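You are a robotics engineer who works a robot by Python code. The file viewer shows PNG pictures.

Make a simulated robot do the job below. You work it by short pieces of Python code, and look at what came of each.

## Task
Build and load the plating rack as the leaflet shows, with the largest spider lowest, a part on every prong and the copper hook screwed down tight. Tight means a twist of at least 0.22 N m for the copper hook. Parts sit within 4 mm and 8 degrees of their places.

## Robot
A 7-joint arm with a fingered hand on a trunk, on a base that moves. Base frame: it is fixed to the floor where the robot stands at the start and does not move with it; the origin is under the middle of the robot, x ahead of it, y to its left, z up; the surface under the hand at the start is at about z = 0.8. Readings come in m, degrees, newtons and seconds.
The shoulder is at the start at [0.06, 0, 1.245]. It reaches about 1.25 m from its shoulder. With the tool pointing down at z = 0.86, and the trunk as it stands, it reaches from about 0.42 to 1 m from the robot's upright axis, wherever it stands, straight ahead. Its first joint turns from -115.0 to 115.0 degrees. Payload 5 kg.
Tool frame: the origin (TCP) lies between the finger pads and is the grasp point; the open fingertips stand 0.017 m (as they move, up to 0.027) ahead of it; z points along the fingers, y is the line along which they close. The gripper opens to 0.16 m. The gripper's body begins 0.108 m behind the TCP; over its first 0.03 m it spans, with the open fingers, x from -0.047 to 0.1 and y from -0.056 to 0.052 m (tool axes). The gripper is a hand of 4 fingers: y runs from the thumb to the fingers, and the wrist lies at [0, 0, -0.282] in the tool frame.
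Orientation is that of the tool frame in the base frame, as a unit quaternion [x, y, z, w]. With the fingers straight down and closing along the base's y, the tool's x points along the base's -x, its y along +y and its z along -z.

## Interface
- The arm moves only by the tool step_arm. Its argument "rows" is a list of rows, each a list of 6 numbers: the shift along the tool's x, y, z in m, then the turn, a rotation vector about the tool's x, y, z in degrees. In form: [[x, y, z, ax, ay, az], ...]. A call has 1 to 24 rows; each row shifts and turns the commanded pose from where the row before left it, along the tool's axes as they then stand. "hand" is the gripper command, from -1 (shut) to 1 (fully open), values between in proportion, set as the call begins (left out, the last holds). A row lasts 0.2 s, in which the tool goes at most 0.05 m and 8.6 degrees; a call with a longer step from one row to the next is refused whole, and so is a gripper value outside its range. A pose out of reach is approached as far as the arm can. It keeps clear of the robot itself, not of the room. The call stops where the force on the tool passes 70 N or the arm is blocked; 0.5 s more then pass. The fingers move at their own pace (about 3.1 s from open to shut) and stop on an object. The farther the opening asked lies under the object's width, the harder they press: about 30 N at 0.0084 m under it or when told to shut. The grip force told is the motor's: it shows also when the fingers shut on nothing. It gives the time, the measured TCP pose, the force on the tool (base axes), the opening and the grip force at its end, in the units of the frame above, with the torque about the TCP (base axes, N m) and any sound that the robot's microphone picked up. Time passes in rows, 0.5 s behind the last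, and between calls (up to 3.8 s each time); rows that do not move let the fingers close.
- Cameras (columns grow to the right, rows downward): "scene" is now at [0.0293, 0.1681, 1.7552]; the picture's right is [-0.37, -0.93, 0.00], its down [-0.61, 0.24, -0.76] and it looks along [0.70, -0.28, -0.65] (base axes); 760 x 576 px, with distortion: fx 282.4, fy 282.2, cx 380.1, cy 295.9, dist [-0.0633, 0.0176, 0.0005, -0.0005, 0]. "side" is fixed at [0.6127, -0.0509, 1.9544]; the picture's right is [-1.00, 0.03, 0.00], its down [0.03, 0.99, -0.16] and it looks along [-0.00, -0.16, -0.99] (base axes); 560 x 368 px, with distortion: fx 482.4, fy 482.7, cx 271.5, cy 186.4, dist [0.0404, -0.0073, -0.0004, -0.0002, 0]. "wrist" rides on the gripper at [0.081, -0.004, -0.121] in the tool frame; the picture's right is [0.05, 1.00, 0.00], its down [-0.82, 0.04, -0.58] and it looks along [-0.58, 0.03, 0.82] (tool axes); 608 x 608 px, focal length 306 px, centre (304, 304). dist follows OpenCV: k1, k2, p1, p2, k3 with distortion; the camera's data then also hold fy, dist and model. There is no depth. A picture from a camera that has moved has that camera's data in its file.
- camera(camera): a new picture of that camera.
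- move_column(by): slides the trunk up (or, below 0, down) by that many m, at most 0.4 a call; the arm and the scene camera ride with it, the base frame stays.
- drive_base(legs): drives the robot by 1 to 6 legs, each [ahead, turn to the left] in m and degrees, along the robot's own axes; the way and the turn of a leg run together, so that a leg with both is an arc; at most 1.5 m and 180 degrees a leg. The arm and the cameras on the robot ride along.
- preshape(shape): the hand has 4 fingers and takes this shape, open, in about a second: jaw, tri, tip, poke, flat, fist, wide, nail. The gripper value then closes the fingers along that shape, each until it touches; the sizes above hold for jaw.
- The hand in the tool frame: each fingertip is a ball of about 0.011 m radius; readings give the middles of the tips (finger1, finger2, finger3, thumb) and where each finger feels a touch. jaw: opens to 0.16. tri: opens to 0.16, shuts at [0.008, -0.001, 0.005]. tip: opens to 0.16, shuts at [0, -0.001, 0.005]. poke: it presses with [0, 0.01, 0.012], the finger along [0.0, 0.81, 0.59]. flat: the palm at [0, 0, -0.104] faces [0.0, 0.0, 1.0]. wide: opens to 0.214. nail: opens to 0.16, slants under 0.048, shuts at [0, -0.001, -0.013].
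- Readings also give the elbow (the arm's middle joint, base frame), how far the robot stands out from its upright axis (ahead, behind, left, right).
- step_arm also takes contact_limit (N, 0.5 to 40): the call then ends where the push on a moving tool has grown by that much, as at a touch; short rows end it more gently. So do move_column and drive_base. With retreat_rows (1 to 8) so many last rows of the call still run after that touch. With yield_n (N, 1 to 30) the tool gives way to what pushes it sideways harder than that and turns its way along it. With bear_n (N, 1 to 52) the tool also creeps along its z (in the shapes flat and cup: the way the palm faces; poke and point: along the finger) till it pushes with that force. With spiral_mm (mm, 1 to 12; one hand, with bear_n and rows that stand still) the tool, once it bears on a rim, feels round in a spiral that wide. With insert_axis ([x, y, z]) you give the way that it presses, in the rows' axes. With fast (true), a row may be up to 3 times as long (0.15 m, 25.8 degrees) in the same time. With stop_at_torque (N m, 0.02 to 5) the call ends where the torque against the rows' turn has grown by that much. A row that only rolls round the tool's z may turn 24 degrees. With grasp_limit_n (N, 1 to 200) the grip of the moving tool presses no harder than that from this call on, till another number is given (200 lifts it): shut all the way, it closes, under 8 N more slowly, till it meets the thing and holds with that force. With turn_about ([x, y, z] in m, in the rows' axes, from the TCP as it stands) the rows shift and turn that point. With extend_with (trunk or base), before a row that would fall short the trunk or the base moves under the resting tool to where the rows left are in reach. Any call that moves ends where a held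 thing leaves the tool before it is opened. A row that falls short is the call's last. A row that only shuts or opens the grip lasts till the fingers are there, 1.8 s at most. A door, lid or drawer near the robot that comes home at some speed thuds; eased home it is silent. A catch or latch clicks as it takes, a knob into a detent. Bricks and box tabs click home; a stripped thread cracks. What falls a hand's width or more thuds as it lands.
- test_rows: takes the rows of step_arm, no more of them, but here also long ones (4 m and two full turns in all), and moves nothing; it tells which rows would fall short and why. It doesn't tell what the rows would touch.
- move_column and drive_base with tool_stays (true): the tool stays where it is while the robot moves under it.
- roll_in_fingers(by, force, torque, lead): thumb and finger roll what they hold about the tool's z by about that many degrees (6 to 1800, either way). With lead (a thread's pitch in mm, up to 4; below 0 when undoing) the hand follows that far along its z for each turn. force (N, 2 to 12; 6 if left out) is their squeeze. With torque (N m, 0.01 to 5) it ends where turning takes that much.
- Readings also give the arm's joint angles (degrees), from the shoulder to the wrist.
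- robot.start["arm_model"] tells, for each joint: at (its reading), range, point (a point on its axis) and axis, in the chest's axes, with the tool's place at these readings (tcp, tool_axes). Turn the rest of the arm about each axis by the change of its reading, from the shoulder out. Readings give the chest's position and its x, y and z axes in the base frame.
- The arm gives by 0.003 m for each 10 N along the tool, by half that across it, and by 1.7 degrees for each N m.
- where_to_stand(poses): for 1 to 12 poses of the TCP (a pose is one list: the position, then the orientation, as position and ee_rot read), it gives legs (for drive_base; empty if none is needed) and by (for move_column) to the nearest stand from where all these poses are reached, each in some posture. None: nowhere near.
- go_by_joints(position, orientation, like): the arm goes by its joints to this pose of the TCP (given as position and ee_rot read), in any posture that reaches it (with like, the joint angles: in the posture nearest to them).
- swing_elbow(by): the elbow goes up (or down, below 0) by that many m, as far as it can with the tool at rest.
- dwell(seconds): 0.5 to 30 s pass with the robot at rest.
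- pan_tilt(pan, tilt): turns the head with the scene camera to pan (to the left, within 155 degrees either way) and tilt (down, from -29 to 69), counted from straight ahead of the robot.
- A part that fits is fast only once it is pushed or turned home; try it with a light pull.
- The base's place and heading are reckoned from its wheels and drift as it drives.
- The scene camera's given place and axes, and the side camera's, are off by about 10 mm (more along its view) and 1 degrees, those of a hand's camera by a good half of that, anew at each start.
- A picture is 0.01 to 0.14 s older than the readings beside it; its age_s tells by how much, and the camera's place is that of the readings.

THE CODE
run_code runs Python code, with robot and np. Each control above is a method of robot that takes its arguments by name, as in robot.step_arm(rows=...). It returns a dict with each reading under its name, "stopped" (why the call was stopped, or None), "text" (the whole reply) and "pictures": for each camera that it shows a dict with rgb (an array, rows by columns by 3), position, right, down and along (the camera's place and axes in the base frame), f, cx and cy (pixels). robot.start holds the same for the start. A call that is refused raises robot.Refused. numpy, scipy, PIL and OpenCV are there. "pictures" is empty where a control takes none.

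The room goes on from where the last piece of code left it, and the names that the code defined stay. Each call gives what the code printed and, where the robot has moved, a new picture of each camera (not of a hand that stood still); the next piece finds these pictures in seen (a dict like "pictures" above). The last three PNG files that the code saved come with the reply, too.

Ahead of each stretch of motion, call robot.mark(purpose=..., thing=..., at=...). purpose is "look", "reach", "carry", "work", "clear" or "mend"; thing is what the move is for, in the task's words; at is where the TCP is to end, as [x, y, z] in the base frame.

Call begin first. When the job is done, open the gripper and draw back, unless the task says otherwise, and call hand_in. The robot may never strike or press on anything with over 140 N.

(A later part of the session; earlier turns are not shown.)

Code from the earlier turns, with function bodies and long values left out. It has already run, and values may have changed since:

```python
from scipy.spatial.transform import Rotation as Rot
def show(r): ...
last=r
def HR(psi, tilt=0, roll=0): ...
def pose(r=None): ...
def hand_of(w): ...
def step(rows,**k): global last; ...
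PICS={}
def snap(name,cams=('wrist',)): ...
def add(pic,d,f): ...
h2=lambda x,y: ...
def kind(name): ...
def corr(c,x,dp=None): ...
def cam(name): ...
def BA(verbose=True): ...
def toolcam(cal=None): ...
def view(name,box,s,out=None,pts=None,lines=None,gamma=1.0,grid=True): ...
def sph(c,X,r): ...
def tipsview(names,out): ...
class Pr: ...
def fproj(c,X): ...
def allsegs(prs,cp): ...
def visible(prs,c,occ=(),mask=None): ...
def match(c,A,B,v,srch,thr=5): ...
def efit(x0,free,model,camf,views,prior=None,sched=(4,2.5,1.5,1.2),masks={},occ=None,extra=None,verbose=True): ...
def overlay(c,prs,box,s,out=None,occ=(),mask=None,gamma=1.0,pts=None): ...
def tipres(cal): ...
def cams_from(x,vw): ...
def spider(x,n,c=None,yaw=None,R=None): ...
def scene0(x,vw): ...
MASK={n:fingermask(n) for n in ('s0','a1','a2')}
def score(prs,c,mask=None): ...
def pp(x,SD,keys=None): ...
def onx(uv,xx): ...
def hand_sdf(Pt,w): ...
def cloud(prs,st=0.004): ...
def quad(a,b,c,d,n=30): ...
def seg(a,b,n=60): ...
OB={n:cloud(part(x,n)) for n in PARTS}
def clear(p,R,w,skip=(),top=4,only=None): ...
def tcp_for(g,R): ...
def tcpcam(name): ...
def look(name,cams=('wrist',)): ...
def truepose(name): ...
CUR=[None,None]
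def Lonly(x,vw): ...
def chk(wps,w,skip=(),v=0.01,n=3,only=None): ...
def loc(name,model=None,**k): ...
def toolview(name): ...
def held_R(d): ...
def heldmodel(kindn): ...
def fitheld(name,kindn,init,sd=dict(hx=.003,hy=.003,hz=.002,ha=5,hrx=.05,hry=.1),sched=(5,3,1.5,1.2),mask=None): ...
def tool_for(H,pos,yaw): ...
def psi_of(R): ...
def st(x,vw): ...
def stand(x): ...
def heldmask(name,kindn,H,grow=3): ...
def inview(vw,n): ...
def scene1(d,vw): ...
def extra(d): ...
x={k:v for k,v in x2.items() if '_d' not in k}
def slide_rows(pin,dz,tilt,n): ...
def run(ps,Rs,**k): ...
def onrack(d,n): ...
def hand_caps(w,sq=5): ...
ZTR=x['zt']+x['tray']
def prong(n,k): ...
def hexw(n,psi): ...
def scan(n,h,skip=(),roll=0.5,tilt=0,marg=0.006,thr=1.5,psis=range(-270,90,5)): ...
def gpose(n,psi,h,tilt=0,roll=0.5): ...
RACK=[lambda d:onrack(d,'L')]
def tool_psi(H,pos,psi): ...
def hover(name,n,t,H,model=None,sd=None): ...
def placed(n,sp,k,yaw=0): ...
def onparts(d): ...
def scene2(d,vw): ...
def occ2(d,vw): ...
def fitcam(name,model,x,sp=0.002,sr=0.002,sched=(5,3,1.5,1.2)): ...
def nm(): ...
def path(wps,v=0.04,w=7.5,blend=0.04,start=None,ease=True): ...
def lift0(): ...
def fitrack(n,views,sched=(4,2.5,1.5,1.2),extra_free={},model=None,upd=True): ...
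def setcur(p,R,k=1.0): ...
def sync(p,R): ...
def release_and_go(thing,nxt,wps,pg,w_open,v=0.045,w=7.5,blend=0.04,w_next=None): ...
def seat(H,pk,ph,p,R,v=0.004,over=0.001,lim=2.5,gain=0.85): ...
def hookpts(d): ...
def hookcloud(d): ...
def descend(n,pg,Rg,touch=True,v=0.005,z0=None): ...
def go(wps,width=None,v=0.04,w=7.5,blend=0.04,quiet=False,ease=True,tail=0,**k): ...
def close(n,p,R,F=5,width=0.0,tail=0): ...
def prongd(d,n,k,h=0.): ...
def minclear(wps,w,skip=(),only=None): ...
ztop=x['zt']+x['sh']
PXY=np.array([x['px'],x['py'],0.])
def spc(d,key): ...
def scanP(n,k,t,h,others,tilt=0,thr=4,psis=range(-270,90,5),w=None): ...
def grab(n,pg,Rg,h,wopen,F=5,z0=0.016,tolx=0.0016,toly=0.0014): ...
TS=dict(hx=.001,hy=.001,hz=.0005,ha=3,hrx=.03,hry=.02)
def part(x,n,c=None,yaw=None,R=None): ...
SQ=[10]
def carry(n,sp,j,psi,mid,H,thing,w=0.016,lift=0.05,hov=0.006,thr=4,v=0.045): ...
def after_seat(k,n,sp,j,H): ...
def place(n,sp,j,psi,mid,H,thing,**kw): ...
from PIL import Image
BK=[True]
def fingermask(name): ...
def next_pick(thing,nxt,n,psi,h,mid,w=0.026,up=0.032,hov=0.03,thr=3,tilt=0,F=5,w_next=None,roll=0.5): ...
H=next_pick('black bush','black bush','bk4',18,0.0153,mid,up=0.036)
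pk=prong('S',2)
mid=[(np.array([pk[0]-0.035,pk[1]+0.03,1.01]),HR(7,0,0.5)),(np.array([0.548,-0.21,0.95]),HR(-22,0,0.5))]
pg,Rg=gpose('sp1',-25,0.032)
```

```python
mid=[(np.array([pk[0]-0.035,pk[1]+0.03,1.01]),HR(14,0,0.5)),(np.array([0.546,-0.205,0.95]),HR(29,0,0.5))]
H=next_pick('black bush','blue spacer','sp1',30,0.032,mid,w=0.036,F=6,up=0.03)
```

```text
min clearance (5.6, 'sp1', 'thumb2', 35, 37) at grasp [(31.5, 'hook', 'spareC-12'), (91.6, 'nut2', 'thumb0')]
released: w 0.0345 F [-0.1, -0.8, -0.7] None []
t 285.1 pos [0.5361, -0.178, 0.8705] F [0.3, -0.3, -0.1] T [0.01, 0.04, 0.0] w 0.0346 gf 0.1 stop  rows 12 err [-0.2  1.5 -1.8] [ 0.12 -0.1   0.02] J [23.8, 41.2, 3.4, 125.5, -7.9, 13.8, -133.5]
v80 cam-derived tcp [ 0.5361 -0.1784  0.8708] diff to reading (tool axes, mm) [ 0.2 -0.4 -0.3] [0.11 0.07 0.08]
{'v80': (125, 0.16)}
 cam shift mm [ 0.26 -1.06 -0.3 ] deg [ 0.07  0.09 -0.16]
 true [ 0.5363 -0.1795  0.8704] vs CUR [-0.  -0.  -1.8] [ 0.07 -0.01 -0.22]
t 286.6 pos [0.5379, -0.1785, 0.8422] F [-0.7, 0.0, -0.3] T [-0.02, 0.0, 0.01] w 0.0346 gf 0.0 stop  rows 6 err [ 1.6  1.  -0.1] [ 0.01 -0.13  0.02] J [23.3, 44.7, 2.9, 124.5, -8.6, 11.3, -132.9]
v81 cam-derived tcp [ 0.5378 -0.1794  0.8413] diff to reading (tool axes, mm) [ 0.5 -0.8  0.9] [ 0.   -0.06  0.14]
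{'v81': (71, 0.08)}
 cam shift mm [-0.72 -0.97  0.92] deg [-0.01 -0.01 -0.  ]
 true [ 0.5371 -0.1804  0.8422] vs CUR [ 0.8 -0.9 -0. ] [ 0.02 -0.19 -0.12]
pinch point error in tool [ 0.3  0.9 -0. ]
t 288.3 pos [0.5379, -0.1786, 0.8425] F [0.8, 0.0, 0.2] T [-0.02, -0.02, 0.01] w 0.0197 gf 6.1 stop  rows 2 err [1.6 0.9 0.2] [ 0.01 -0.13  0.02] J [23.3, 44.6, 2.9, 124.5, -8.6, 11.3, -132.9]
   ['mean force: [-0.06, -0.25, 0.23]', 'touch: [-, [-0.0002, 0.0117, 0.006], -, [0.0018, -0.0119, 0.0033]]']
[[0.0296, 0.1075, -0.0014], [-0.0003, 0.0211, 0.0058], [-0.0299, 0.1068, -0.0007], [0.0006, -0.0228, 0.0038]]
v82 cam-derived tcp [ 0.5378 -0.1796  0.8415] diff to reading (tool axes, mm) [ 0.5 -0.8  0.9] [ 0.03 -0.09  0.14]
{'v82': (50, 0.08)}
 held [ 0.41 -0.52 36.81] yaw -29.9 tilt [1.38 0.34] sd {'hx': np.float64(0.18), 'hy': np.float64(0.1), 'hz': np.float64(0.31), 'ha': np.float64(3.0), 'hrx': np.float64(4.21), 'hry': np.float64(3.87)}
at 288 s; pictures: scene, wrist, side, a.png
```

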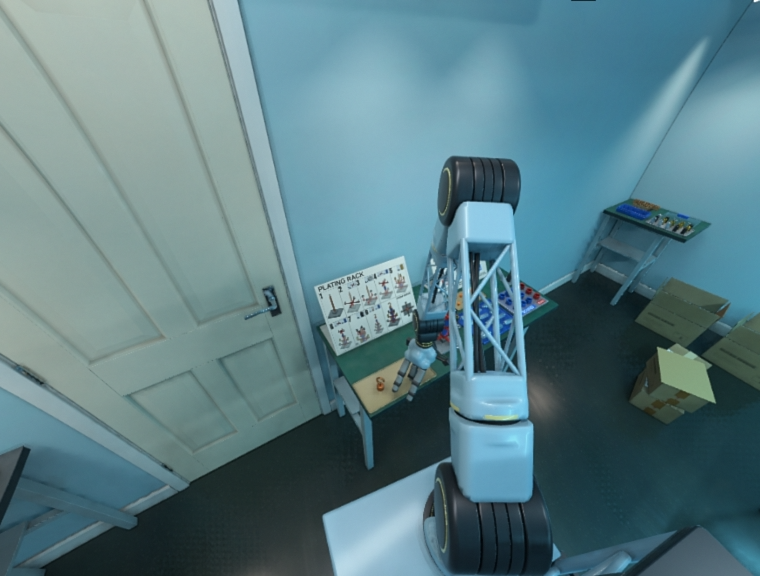

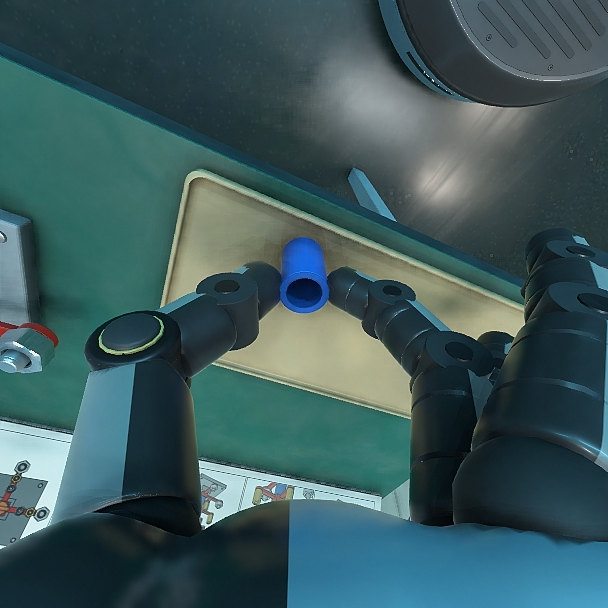

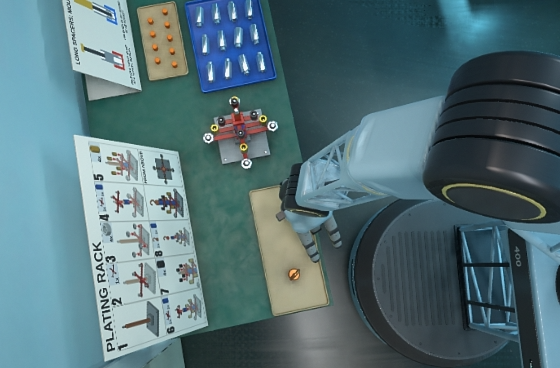

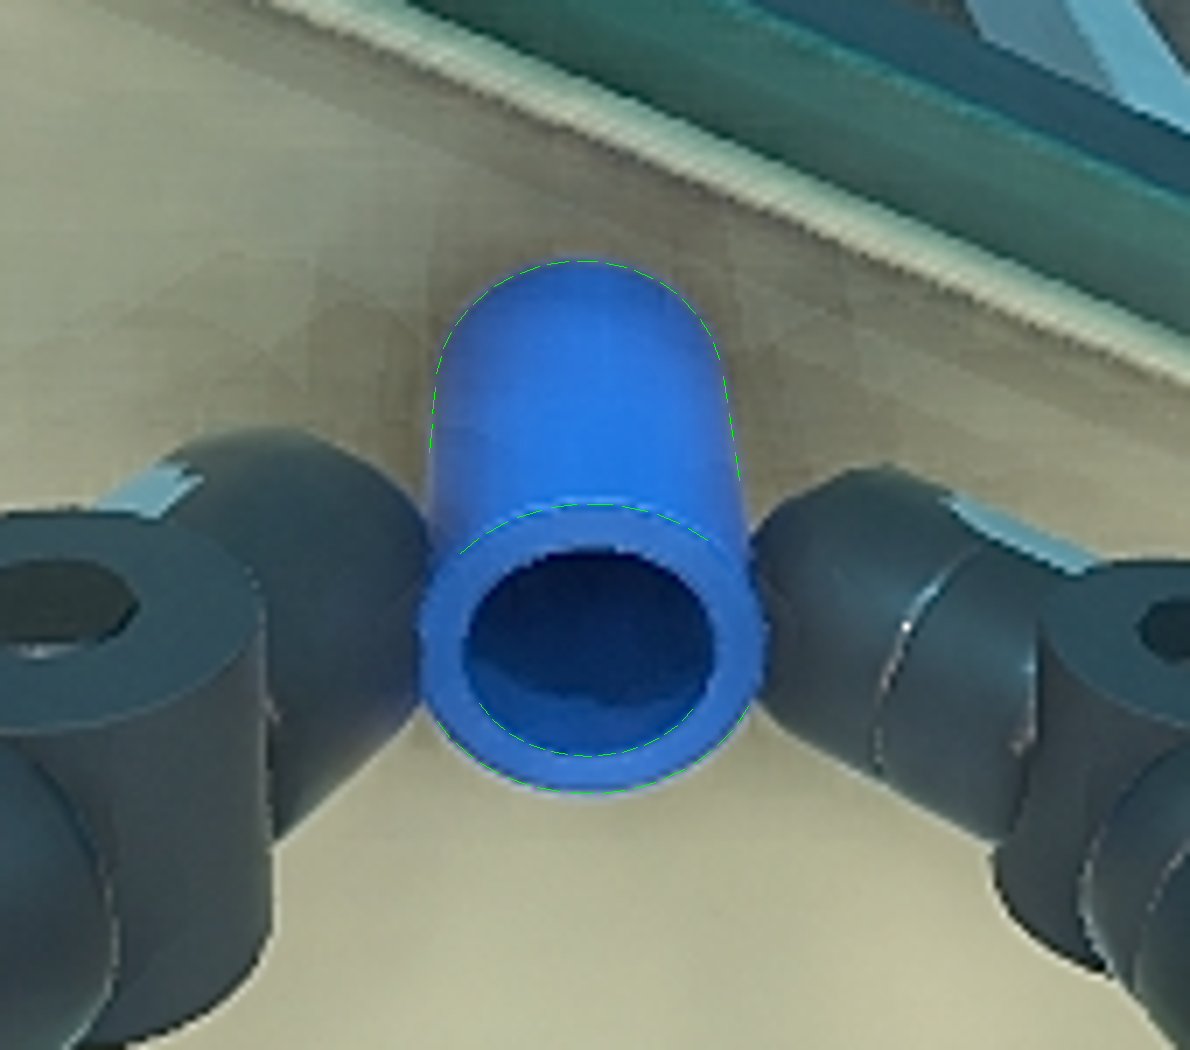

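```python
pt,Rt=tool_psi(H,PXY+[0,0,ztop+0.008],20)
wps=[(CUR[0]+[0,0,0.016],CUR[1],0.012),(CUR[0]+[0,0,0.11],CUR[1]),(np.array([0.605,-0.28,1.075]),HR(24,0,0.5)),(pt+[0,0,0.025],Rt),(pt,Rt,0.009)]
mc=minclear(wps,0.025,skip=('rim',)); print(mc)
assert mc[0]>5
x['s3z']=x['Sz']+0.016
robot.mark(purpose='carry',thing='blue spacer',at=[float(a) for a in PXY+[0,0,x['s3z']+H['hz']]])
go(wps,v=0.045)
k=nm(); H,p,R=hover(k,'S','sp1',H,sd=TS)
hole=p+R.apply([H['hx'],H['hy'],H['hz']]); ax=R.apply(held_R(H)[:,2]); print('post - hole',np.round((PXY+[0,0,ztop]-hole)*1e3,1),'axis',np.round(np.degrees(ax[:2]),1))
```

```text
(30.9, 'hook', 'spareC-12', 1, 44)
t 291.6 pos [0.6735, -0.3715, 1.0588] F [0.0, -0.7, -0.2] T [0.01, 0.02, -0.03] w 0.0199 gf 5.6 stop  rows 14 err [ 1.8 -1.   0.8] [-0.02 -0.14  0.16] J [35.4, 38.3, 5.5, 92.6, -2.9, 50.0, -139.4]
   ['touch: [-, [-0.0015, 0.0117, 0.0054], -, [0.0031, -0.0127, 0.0035]]']
v83 cam-derived tcp [ 0.6749 -0.3708  1.0571] diff to reading (tool axes, mm) [-1.6  0.1  1.7] [0.1  0.05 0.01]
{'v83': (51, 0.11)}
 held [ 0.74 -0.83 36.6 ] yaw -29.9 tilt [1.57 0.65] sd {'hx': np.float64(0.18), 'hy': np.float64(0.1), 'hz': np.float64(0.31), 'ha': np.float64(3.0), 'hrx': np.float64(4.18), 'hry': np.float64(3.96)}
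{'v83': (495, 0.36)}
 cam shift mm [-1.71 -1.1   0.45] deg [0.07 0.01 0.17]
 true [ 0.6731 -0.3716  1.0576] vs CUR [ 1.4 -1.  -0.4] vs reading [-0.4 -0.1 -1.2] [-0.06 -0.12  0.32]
post - hole [-1.3  1.5 -7.8] axis [0.1 0.3]
at 292 s; pictures: scene, wrist, side, a.png
```

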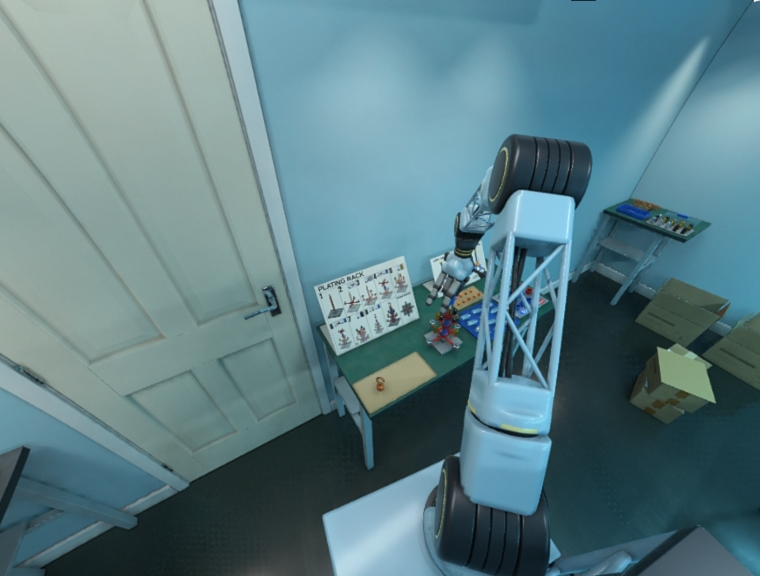

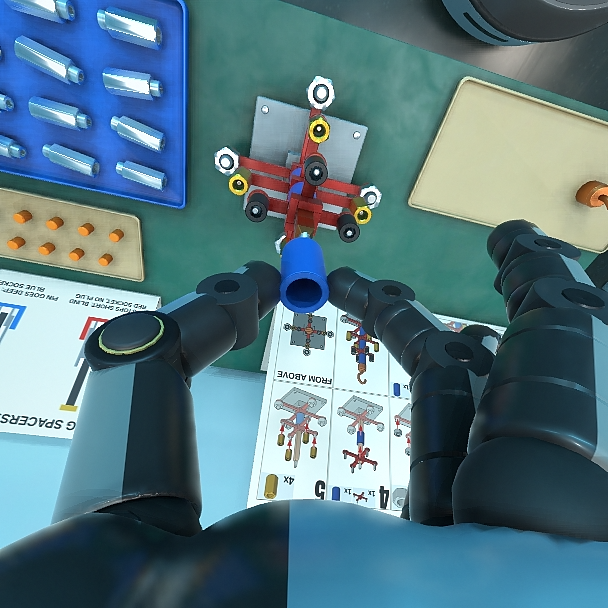

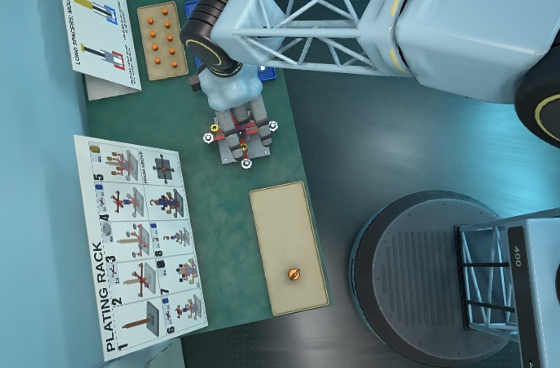

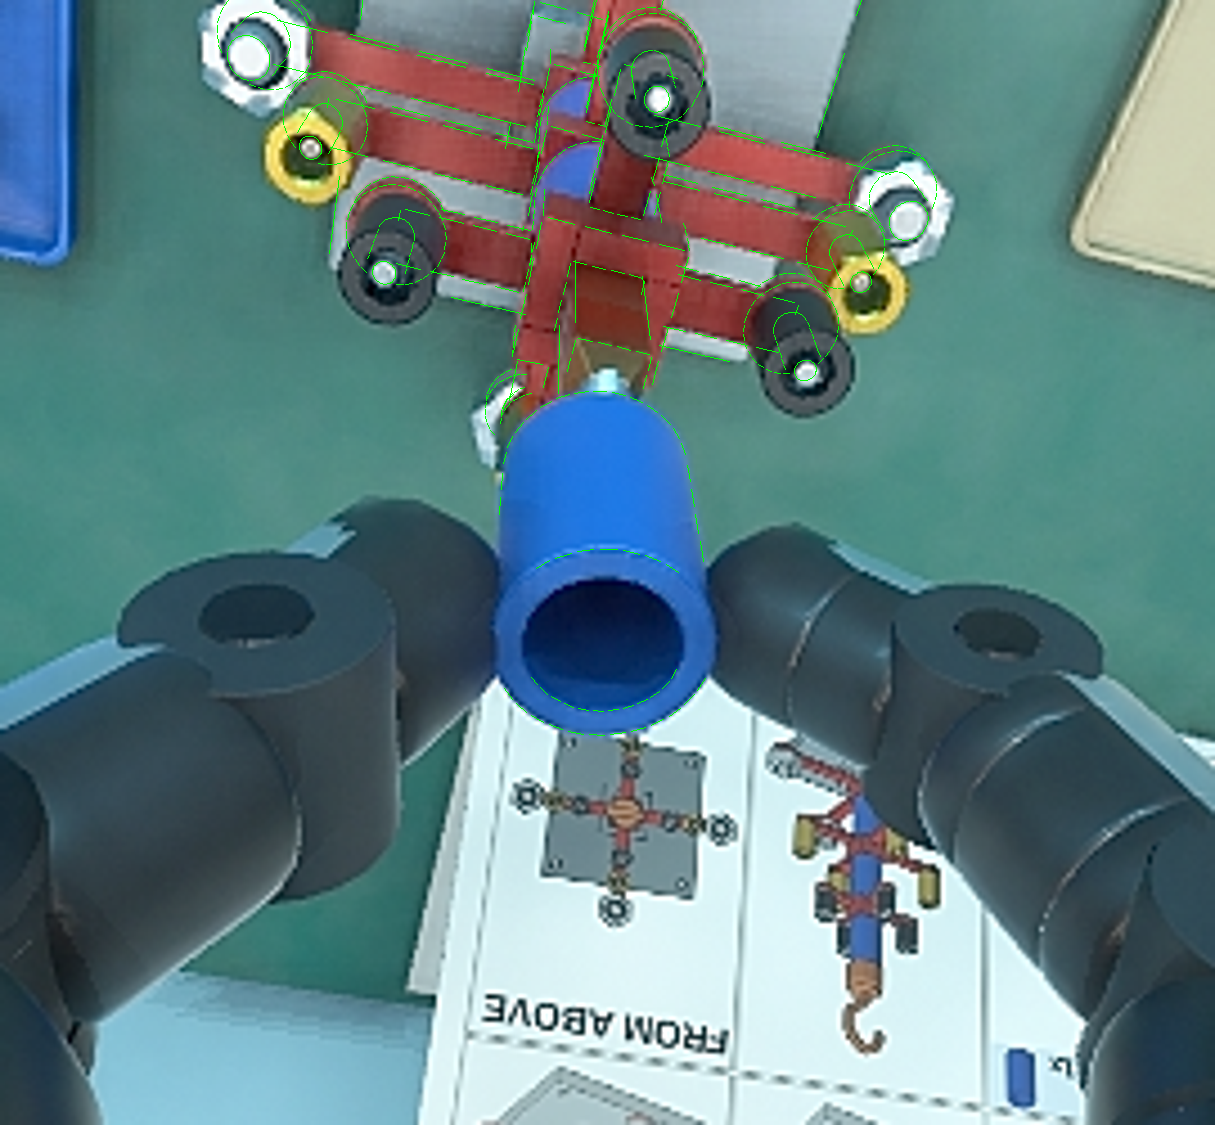

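```python
dv=PXY+[0,0,x['s3z']]-hole; dv[:2]*=0.7
sync(p,R); t=CUR[0]+dv
go([(np.r_[t[:2],CUR[0][2]-0.008],CUR[1]),(t+[0,0,-0.001],CUR[1])],v=0.008,contact_limit=4,blend=0.002)
k=nm(); H2,p,R=hover(k,'S','sp1',H,sd=TS)
hole=p+R.apply([H2['hx'],H2['hy'],H2['hz']]); print('seat - hole',np.round((PXY+[0,0,x['s3z']]-hole)*1e3,1))
```

```text
t 294.7 pos [0.6714, -0.3701, 0.9957] F [-0.1, 0.6, 2.2] T [0.0, 0.02, -0.02] w 0.0199 gf 5.8 stop  rows 10 err [-0.8  0.4  1.3] [ 0.   -0.1   0.07] J [34.8, 42.7, 4.6, 93.9, -2.8, 44.3, -139.6]
   ['touch: [-, [-0.0007, 0.0122, 0.0058], -, [0.0027, -0.0126, 0.0042]]']
v84 cam-derived tcp [ 0.6727 -0.3701  0.9952] diff to reading (tool axes, mm) [-1.2 -0.4  0.5] [0.08 0.02 0.01]
{'v84': (70, 0.15)}
 held [ 0.92 -0.75 36.12] yaw -29.9 tilt [1.44 0.88] sd {'hx': np.float64(0.18), 'hy': np.float64(0.1), 'hz': np.float64(0.31), 'ha': np.float64(3.0), 'hrx': np.float64(3.12), 'hry': np.float64(3.33)}
{'v84': (426, 0.35)}
 cam shift mm [-0.95 -1.33 -0.07] deg [0.1  0.08 0.15]
 true [ 0.6715 -0.371   0.9951] vs CUR [-0.7 -0.4  0.7] vs reading [ 0.1 -0.9 -0.6] [ 0.02 -0.04  0.21]
seat - hole [ 0.6  0.8 -0.1]
at 295 s; pictures: scene, wrist, side, a.png
```

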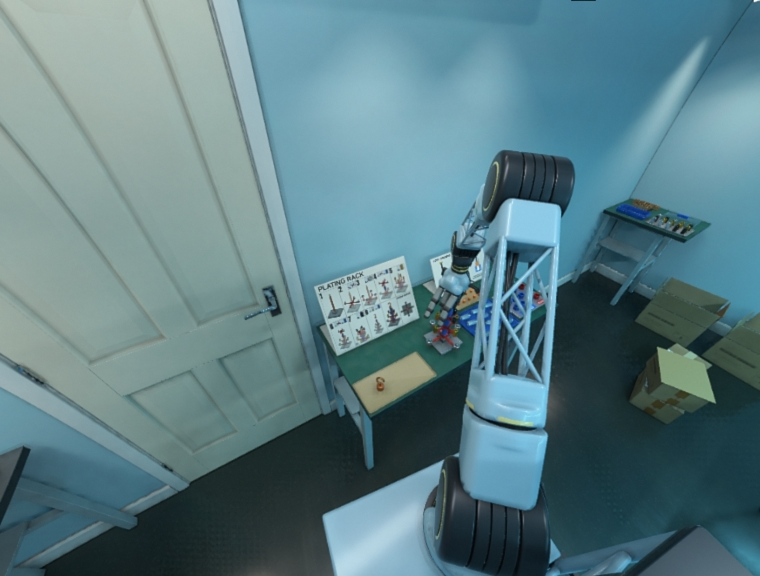

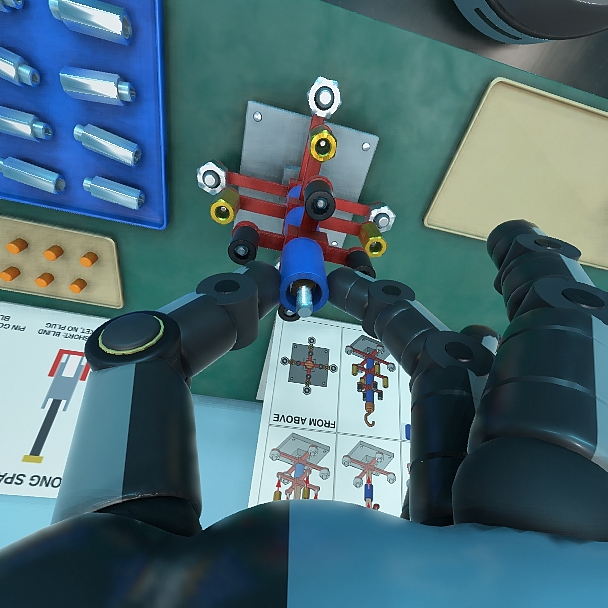

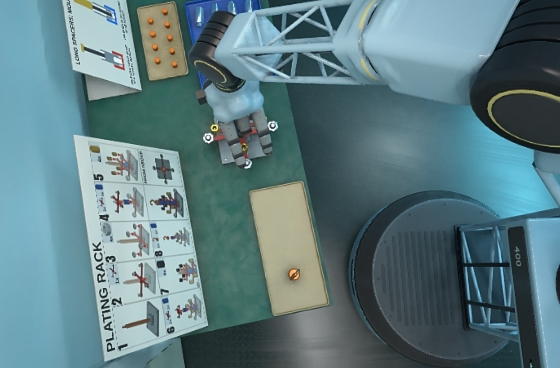

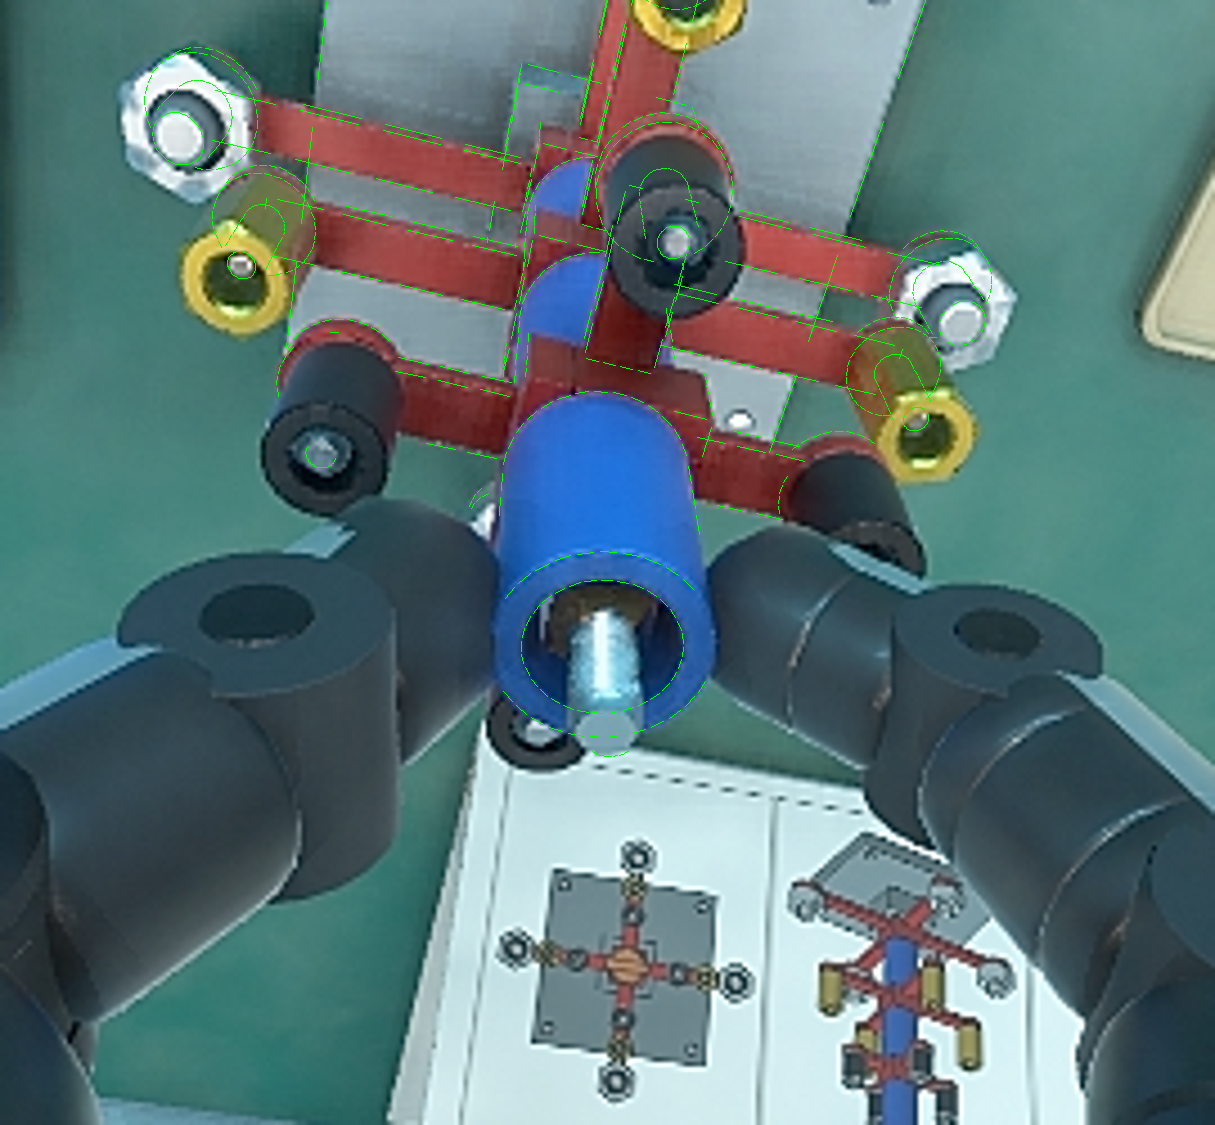

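```python
RACK.append(lambda d:spc(d,'s3z')); OB['s3']=cloud(spc(x,'s3z'))
c=CUR[0].copy(); sync(p,R); CUR[0]=c+0.6*(p-c)
def crop(k,P,half,sz=400,gam=0.8):
    c=cam(k); u=fproj(c,np.array([P]))[0]; im=PICS[k]['rgb']
    b=(u[0]-half,u[1]-half,u[0]+half,u[1]+half)
    a=np.array(Image.fromarray(im).crop(tuple(int(round(v)) for v in b)).resize((sz,sz),Image.BICUBIC)).astype(float)
    return (255*(a/255)**gam).astype(np.uint8)
P=[x['kx'],x['ky'],ZTR+0.035]
ims=[crop(k,P,80) for k in ('v38','v43','v44','v48','v49','v65','v70','v71','v75')]
Image.fromarray(np.vstack([np.hstack(ims[i:i+3]) for i in (0,3,6)])).save('a.png')
P=[x['px'],x['py'],ztop-0.009]
ims=[crop(k,P,h,500,1.0) for k,h in (('v42',55),('v52',35),('v58',30),('v47',35),('v69',28),('v79',28))]
Image.fromarray(np.vstack([np.hstack(ims[i:i+3]) for i in (0,3)])).save('b.png')
```

```text
at 295 s; pictures: a.png, b.png
```

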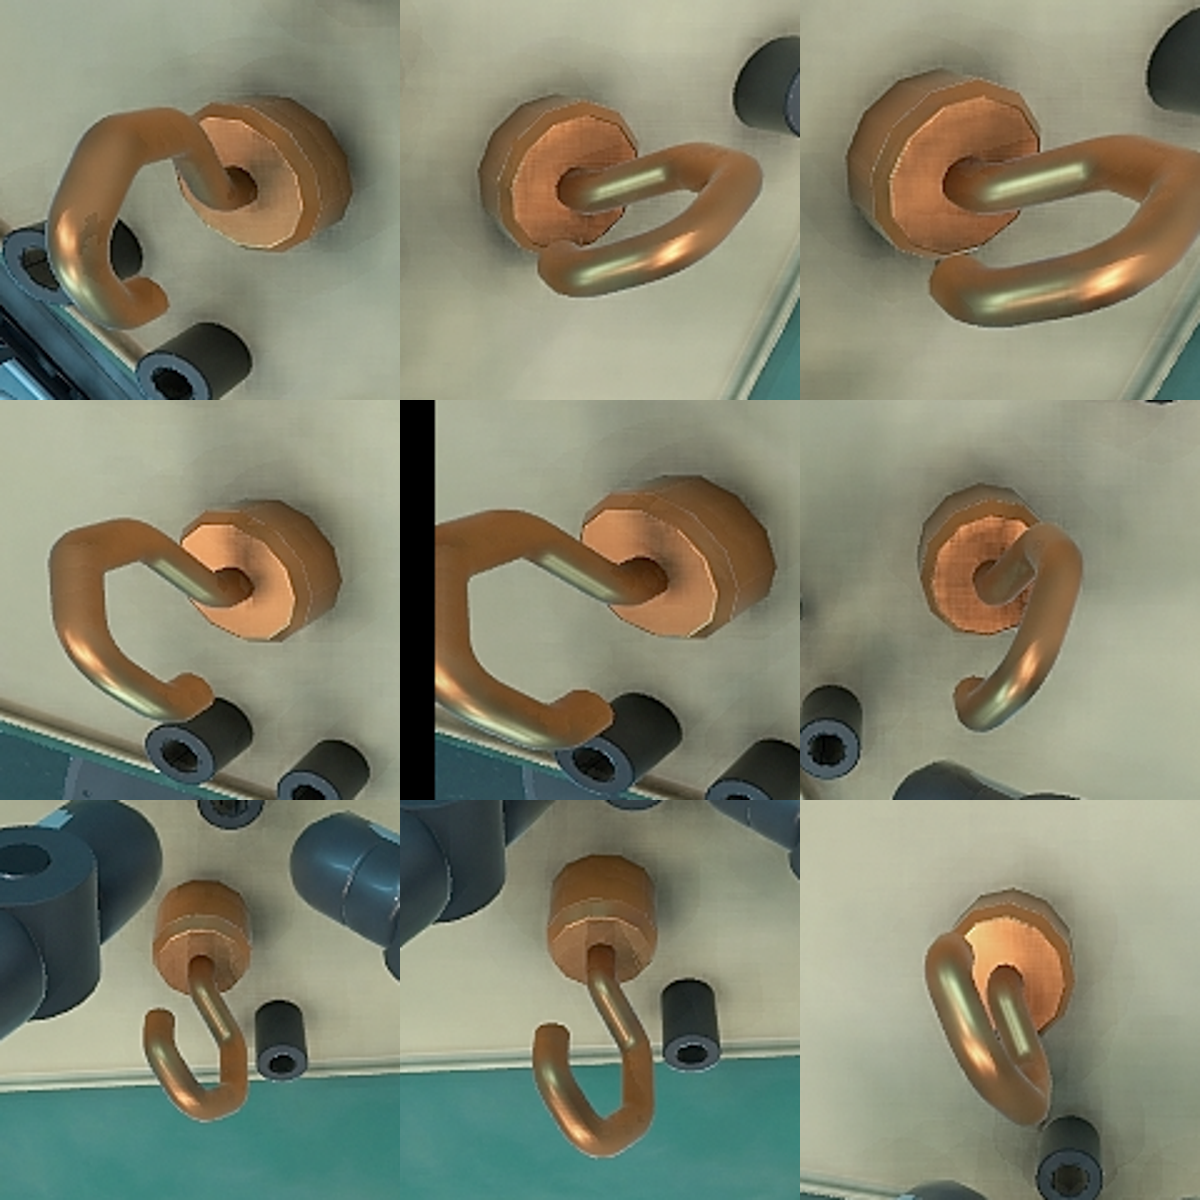

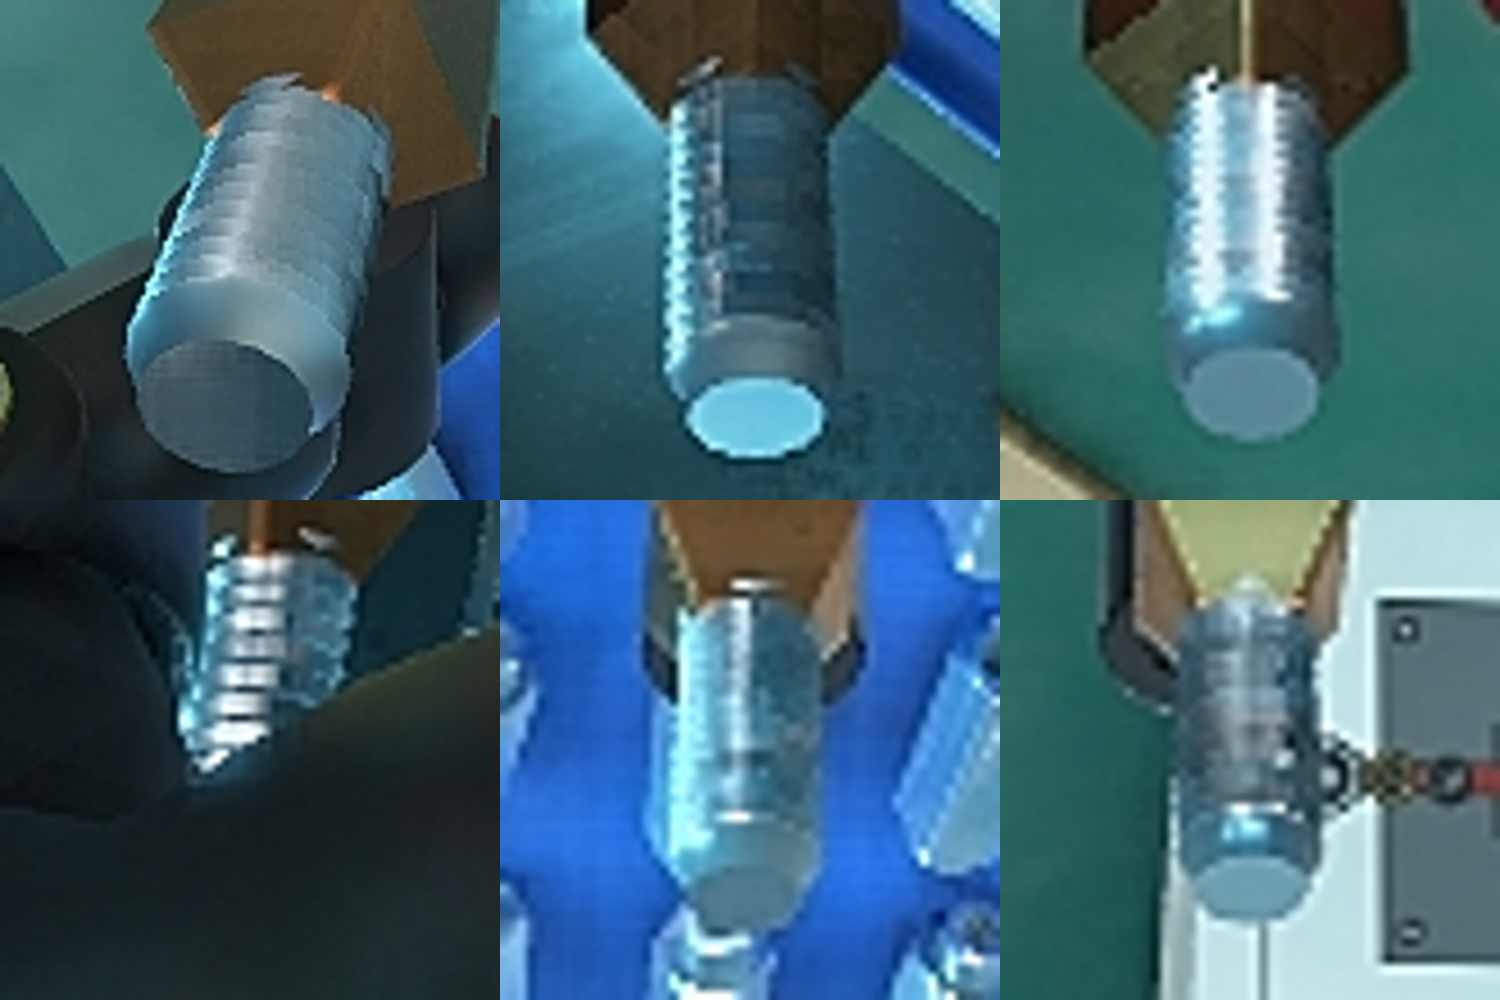

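```python
for k,per in (('v47',28/7.14),('v52',25/7.14),('v58',23/8.33)):
    c=cam(k); u=fproj(c,np.array([[x['px'],x['py'],ztop-0.012],[x['px'],x['py'],ztop-0.011]])); s=np.linalg.norm(u[1]-u[0]); print(k,'px/mm',s,'pitch',per/s)
def hookm(d,c=None,yaw=None,R=None):
    c=(d['kx'],d['ky'],ZTR) if c is None else c; yaw=d['kb'] if yaw is None else yaw
    return [Pr(c,yaw,12,d['kR'],0.0,d['kH'],R=R,side=False),Pr(c,yaw,12,d['kT'],d['kH2']-1e-5,d['kH2'],R=R,side=False,bot=False)]
x.update(kb=0.,kT=0.0115,kH2=0.023,kH=0.018)
HV=['v38','v43','v44','v48','v49','v65','v66','v70','v71']
def showhook(d,views,fn='a.png',half=45):
    ims=[]
    for k in views:
        c=cam(k); u=fproj(c,np.array([[d['kx'],d['ky'],ZTR+0.012]]))[0]; b=[int(round(v)) for v in (u[0]-half,u[1]-half,u[0]+half,u[1]+half)]
        overlay(c,hookm(d),tuple(b),400/(2*half),'t.png',gamma=.8); ims.append(np.array(Image.open('t.png').convert('RGB').resize((400,400))))
    import os; os.remove('t.png')
    Image.fromarray(np.vstack([np.hstack(ims[i:i+3]) for i in range(0,len(ims),3)])).save(fn)
showhook(x,HV)
```

```text
v47 px/mm 3.2207120661146735 pitch 1.2176091954043535
v52 px/mm 2.3760709617194538 pitch 1.4736094235545416
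v58 px/mm 1.7670322200427786 pitch 1.5625659851917506
at 295 s; pictures: a.png
```

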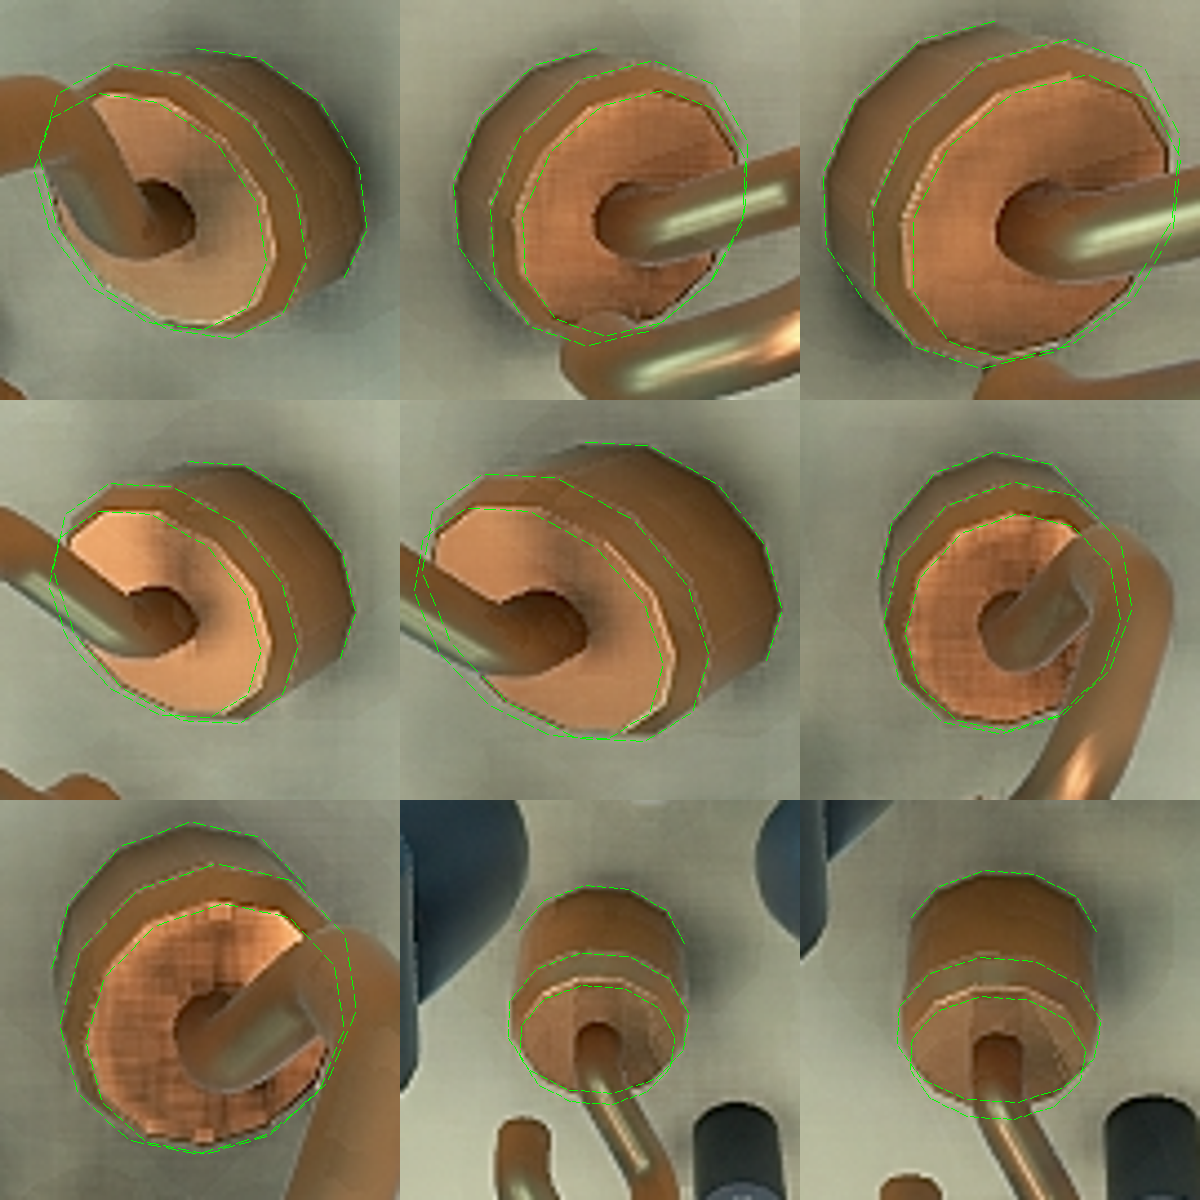

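```python
d=dict(x); d['kH2']=0.022
hm=lambda d,vw: hookm(d)
d,SD=efit(d,dict(kx=.002,ky=.002,kb=5,kR=.001,kT=.001,kH=.002,kH2=.002),hm,lambda d,v:cam(v),HV,masks={k:np.zeros((608,608),bool) for k in HV},sched=(2.5,1.5,1.2)); pp(d,SD,list(SD))
x.update({k:d[k] for k in SD}); showhook(x,HV)
from scipy.ndimage import map_coordinates
zs=np.linspace(ztop-0.016,ztop-0.004,200)
for k in ('v42','v47','v52','v58','v41','v64'):
    c=cam(k); g=PICS[k]['rgb'].astype(float).mean(2); a0=np.arctan2(c['position'][1]-x['py'],c['position'][0]-x['px']); ps_=np.arange(0.9,2.6,0.02); S=np.zeros(len(ps_))
    for da in np.radians(np.arange(-60,61,10)):
        P=np.c_[np.full(200,x['px']+0.0038*np.cos(a0+da)),np.full(200,x['py']+0.0038*np.sin(a0+da)),zs]; u=fproj(c,P)
        s=map_coordinates(g,[u[:,1]-0.5,u[:,0]-0.5],order=3); s=s-np.polyval(np.polyfit(zs-zs.mean(),s,3),zs-zs.mean()); s*=np.hanning(200)
        S+=np.array([abs((s*np.exp(2j*np.pi*zs*1e3/p_)).sum())**2 for p_ in ps_])
    print(k,round(ps_[S.argmax()],2),round(S.max()/S.mean(),1))
```

```text
{'v38': (106, 0.2), 'v43': (107, 0.27), 'v44': (108, 0.19), 'v48': (111, 0.24), 'v49': (110, 0.24), 'v65': (99, 0.31), 'v66': (105, 0.26), 'v70': (104, 0.25), 'v71': (102, 0.34)}
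kx 555.93±0.01; ky -32.78±0.01; kb 2119.19±296.86; kR 13.40±0.01; kT 11.63±0.02; kH 17.36±0.05; kH2 20.95±0.04
v42 1.24 2.5
v47 1.24 3.5
v52 1.24 4.4
v58 1.24 3.4
v41 2.6 1.7
v64 1.84 2.4
at 295 s; pictures: a.png
```

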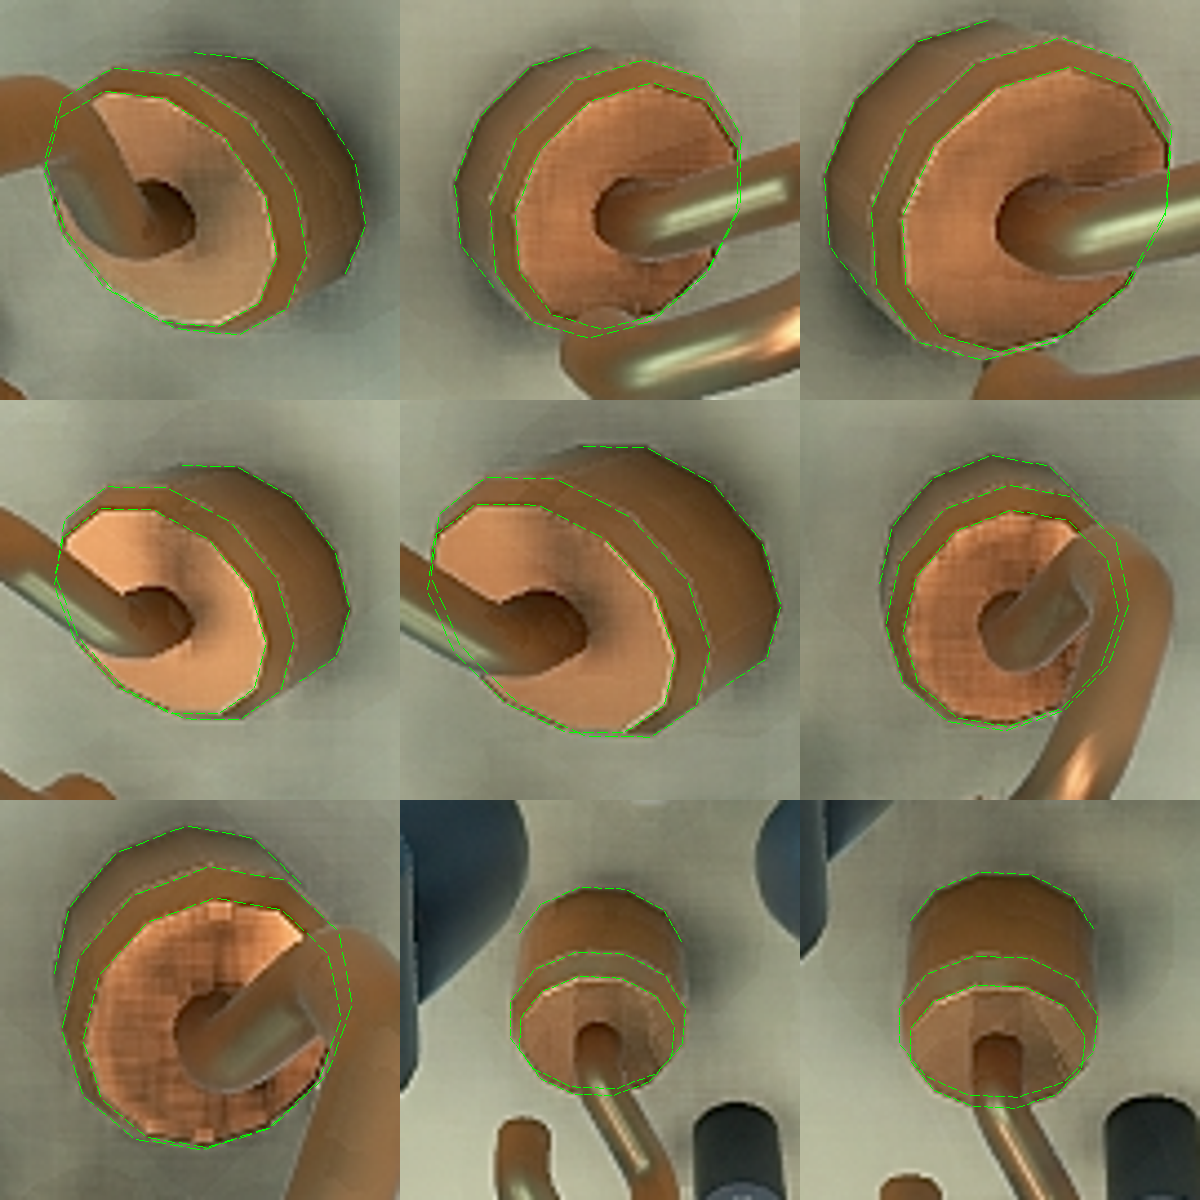

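```python
_hm0=heldmodel
def heldmodel(kindn):
    if kindn!='hook': return _hm0(kindn)
    return lambda d,vw: hookm(d,c=np.array([d['hx'],d['hy'],d['hz']]),yaw=d['ha'],R=held_R(d))
x['hookx'],x['hooky'],x['hooka']=x['kx'],x['ky'],x['kb']
psi=x['kb']+30
pg,Rg=gpose('hook',psi,0.0142,roll=0.7)
wps=[(CUR[0]+[0,0,0.045],CUR[1],0.022),(np.array([0.645,-0.30,1.04]),HR(22,0,0.7)),(pg+[0.004,-0.012,0.125],Rg),(pg+[0,0,0.075],Rg),(pg+[0,0,0.028],Rg,0.016)]
SQ[0]=5; print(minclear(wps+[(pg,Rg)],0.041,skip=('rim',))); chk(wps+[(pg,Rg)],0.041,n=4)
# room for the ring to spin inside the pinch
th=np.linspace(0,2*np.pi,36); ph_=np.linspace(-np.pi/2,np.pi/2,19)
Sp=np.array([[0.019*np.cos(b)*np.cos(a),0.019*np.cos(b)*np.sin(a),0.0192-0.051-0.019*np.sin(b)] for a in th for b in ph_])
print('spin room',hand_sdf(Sp,0.024))
```

```text
(6.8, 'hook', 'thumb2', 53, 55)
clear [(6.8, 'hook', 'thumb2', '54/55'), (7.6, 'rim', 'spareC+12', '55/55'), (8.0, 'stand', 'tnail', '9/55'), (8.2, 's3', 'fin2', '1/55')]
spin room (np.float64(0.005009063749123634), 'thumb1')
at 295 s; pictures: none, as the robot has not moved
```

```python
wps[0]=(CUR[0]+[0,0,0.056],CUR[1],0.025); wps[1]=(np.array([0.645,-0.30,1.05]),HR(22,0,0.7))
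robot.mark(purpose='clear',thing='blue spacer',at=[float(a) for a in wps[0][0]])
go([tuple(CUR)],width=0.041,quiet=True); print(last['grip_width'],last['contact_force'])
robot.mark(purpose='reach',thing='copper hook',at=[float(a) for a in pg])
go(wps,v=0.045)
def hook_in_tool(k,H0=None,sd=dict(hx=.003,hy=.003,hz=.002,ha=3,hrx=.005,hry=.005),sched=(5,3,1.5,1.2),fn='a.png',box=(230,170,380,350)):
    look(k); p,R=pose()
    if H0 is None:
        off=R.inv().apply(np.array([x['kx'],x['ky'],ZTR])-p); Rp=R.inv()*Rot.from_euler('z',x['kb'],degrees=True)
        zax=Rp.apply([0,0,1]); ax=np.cross([0,0,-1.],zax)
        H0=dict(hx=off[0],hy=off[1],hz=off[2],hrx=ax[0],hry=ax[1]); H0['ha']=(Rot.from_matrix(held_R(H0)).inv()*Rp).as_rotvec(degrees=True)[2]
    Hn=fitheld(k,'hook',H0,sd=sd,sched=sched)
    overlay(toolview(k),heldmodel('hook')({**x,**Hn},0),box,6,fn,mask=MASK[k],gamma=.8); return Hn
k=nm(); Hh=hook_in_tool(k)
p,R=pose(); pt_=np.array([x['kx'],x['ky'],ZTR])-R.apply([Hh['hx'],Hh['hy'],Hh['hz']]); print('true - CUR',np.round((pt_-CUR[0])*1e3,1))
```

```text
0.0394 [0.1, 0.1, 0.9]
t 300.0 pos [0.5553, -0.0302, 0.8494] F [-1.0, 0.2, 0.3] T [-0.01, 0.0, 0.0] w 0.0396 gf 0.2 stop  rows 16 err [-0.1  1.8 -3.1] [-0.19 -0.13 -0.32] J [6.7, 43.3, 3.4, 126.5, -9.6, 10.8, -116.7]
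v85 cam-derived tcp [ 0.5572 -0.0317  0.8501] diff to reading (tool axes, mm) [-0.8 -2.3 -0.7] [-0.07 -0.01  0.03]
{'v85': (102, 0.25)}
 held [ 1.15 -2.16 44.68] yaw -29.7 tilt [ 0.44 -0.23] sd {'hx': np.float64(0.26), 'hy': np.float64(0.09), 'hz': np.float64(0.55), 'ha': np.float64(1.17), 'hrx': np.float64(4.29), 'hry': np.float64(3.99)}
true - CUR [ 0.5  1.3 -2.5]
at 300 s; pictures: scene, wrist, side, a.png
```

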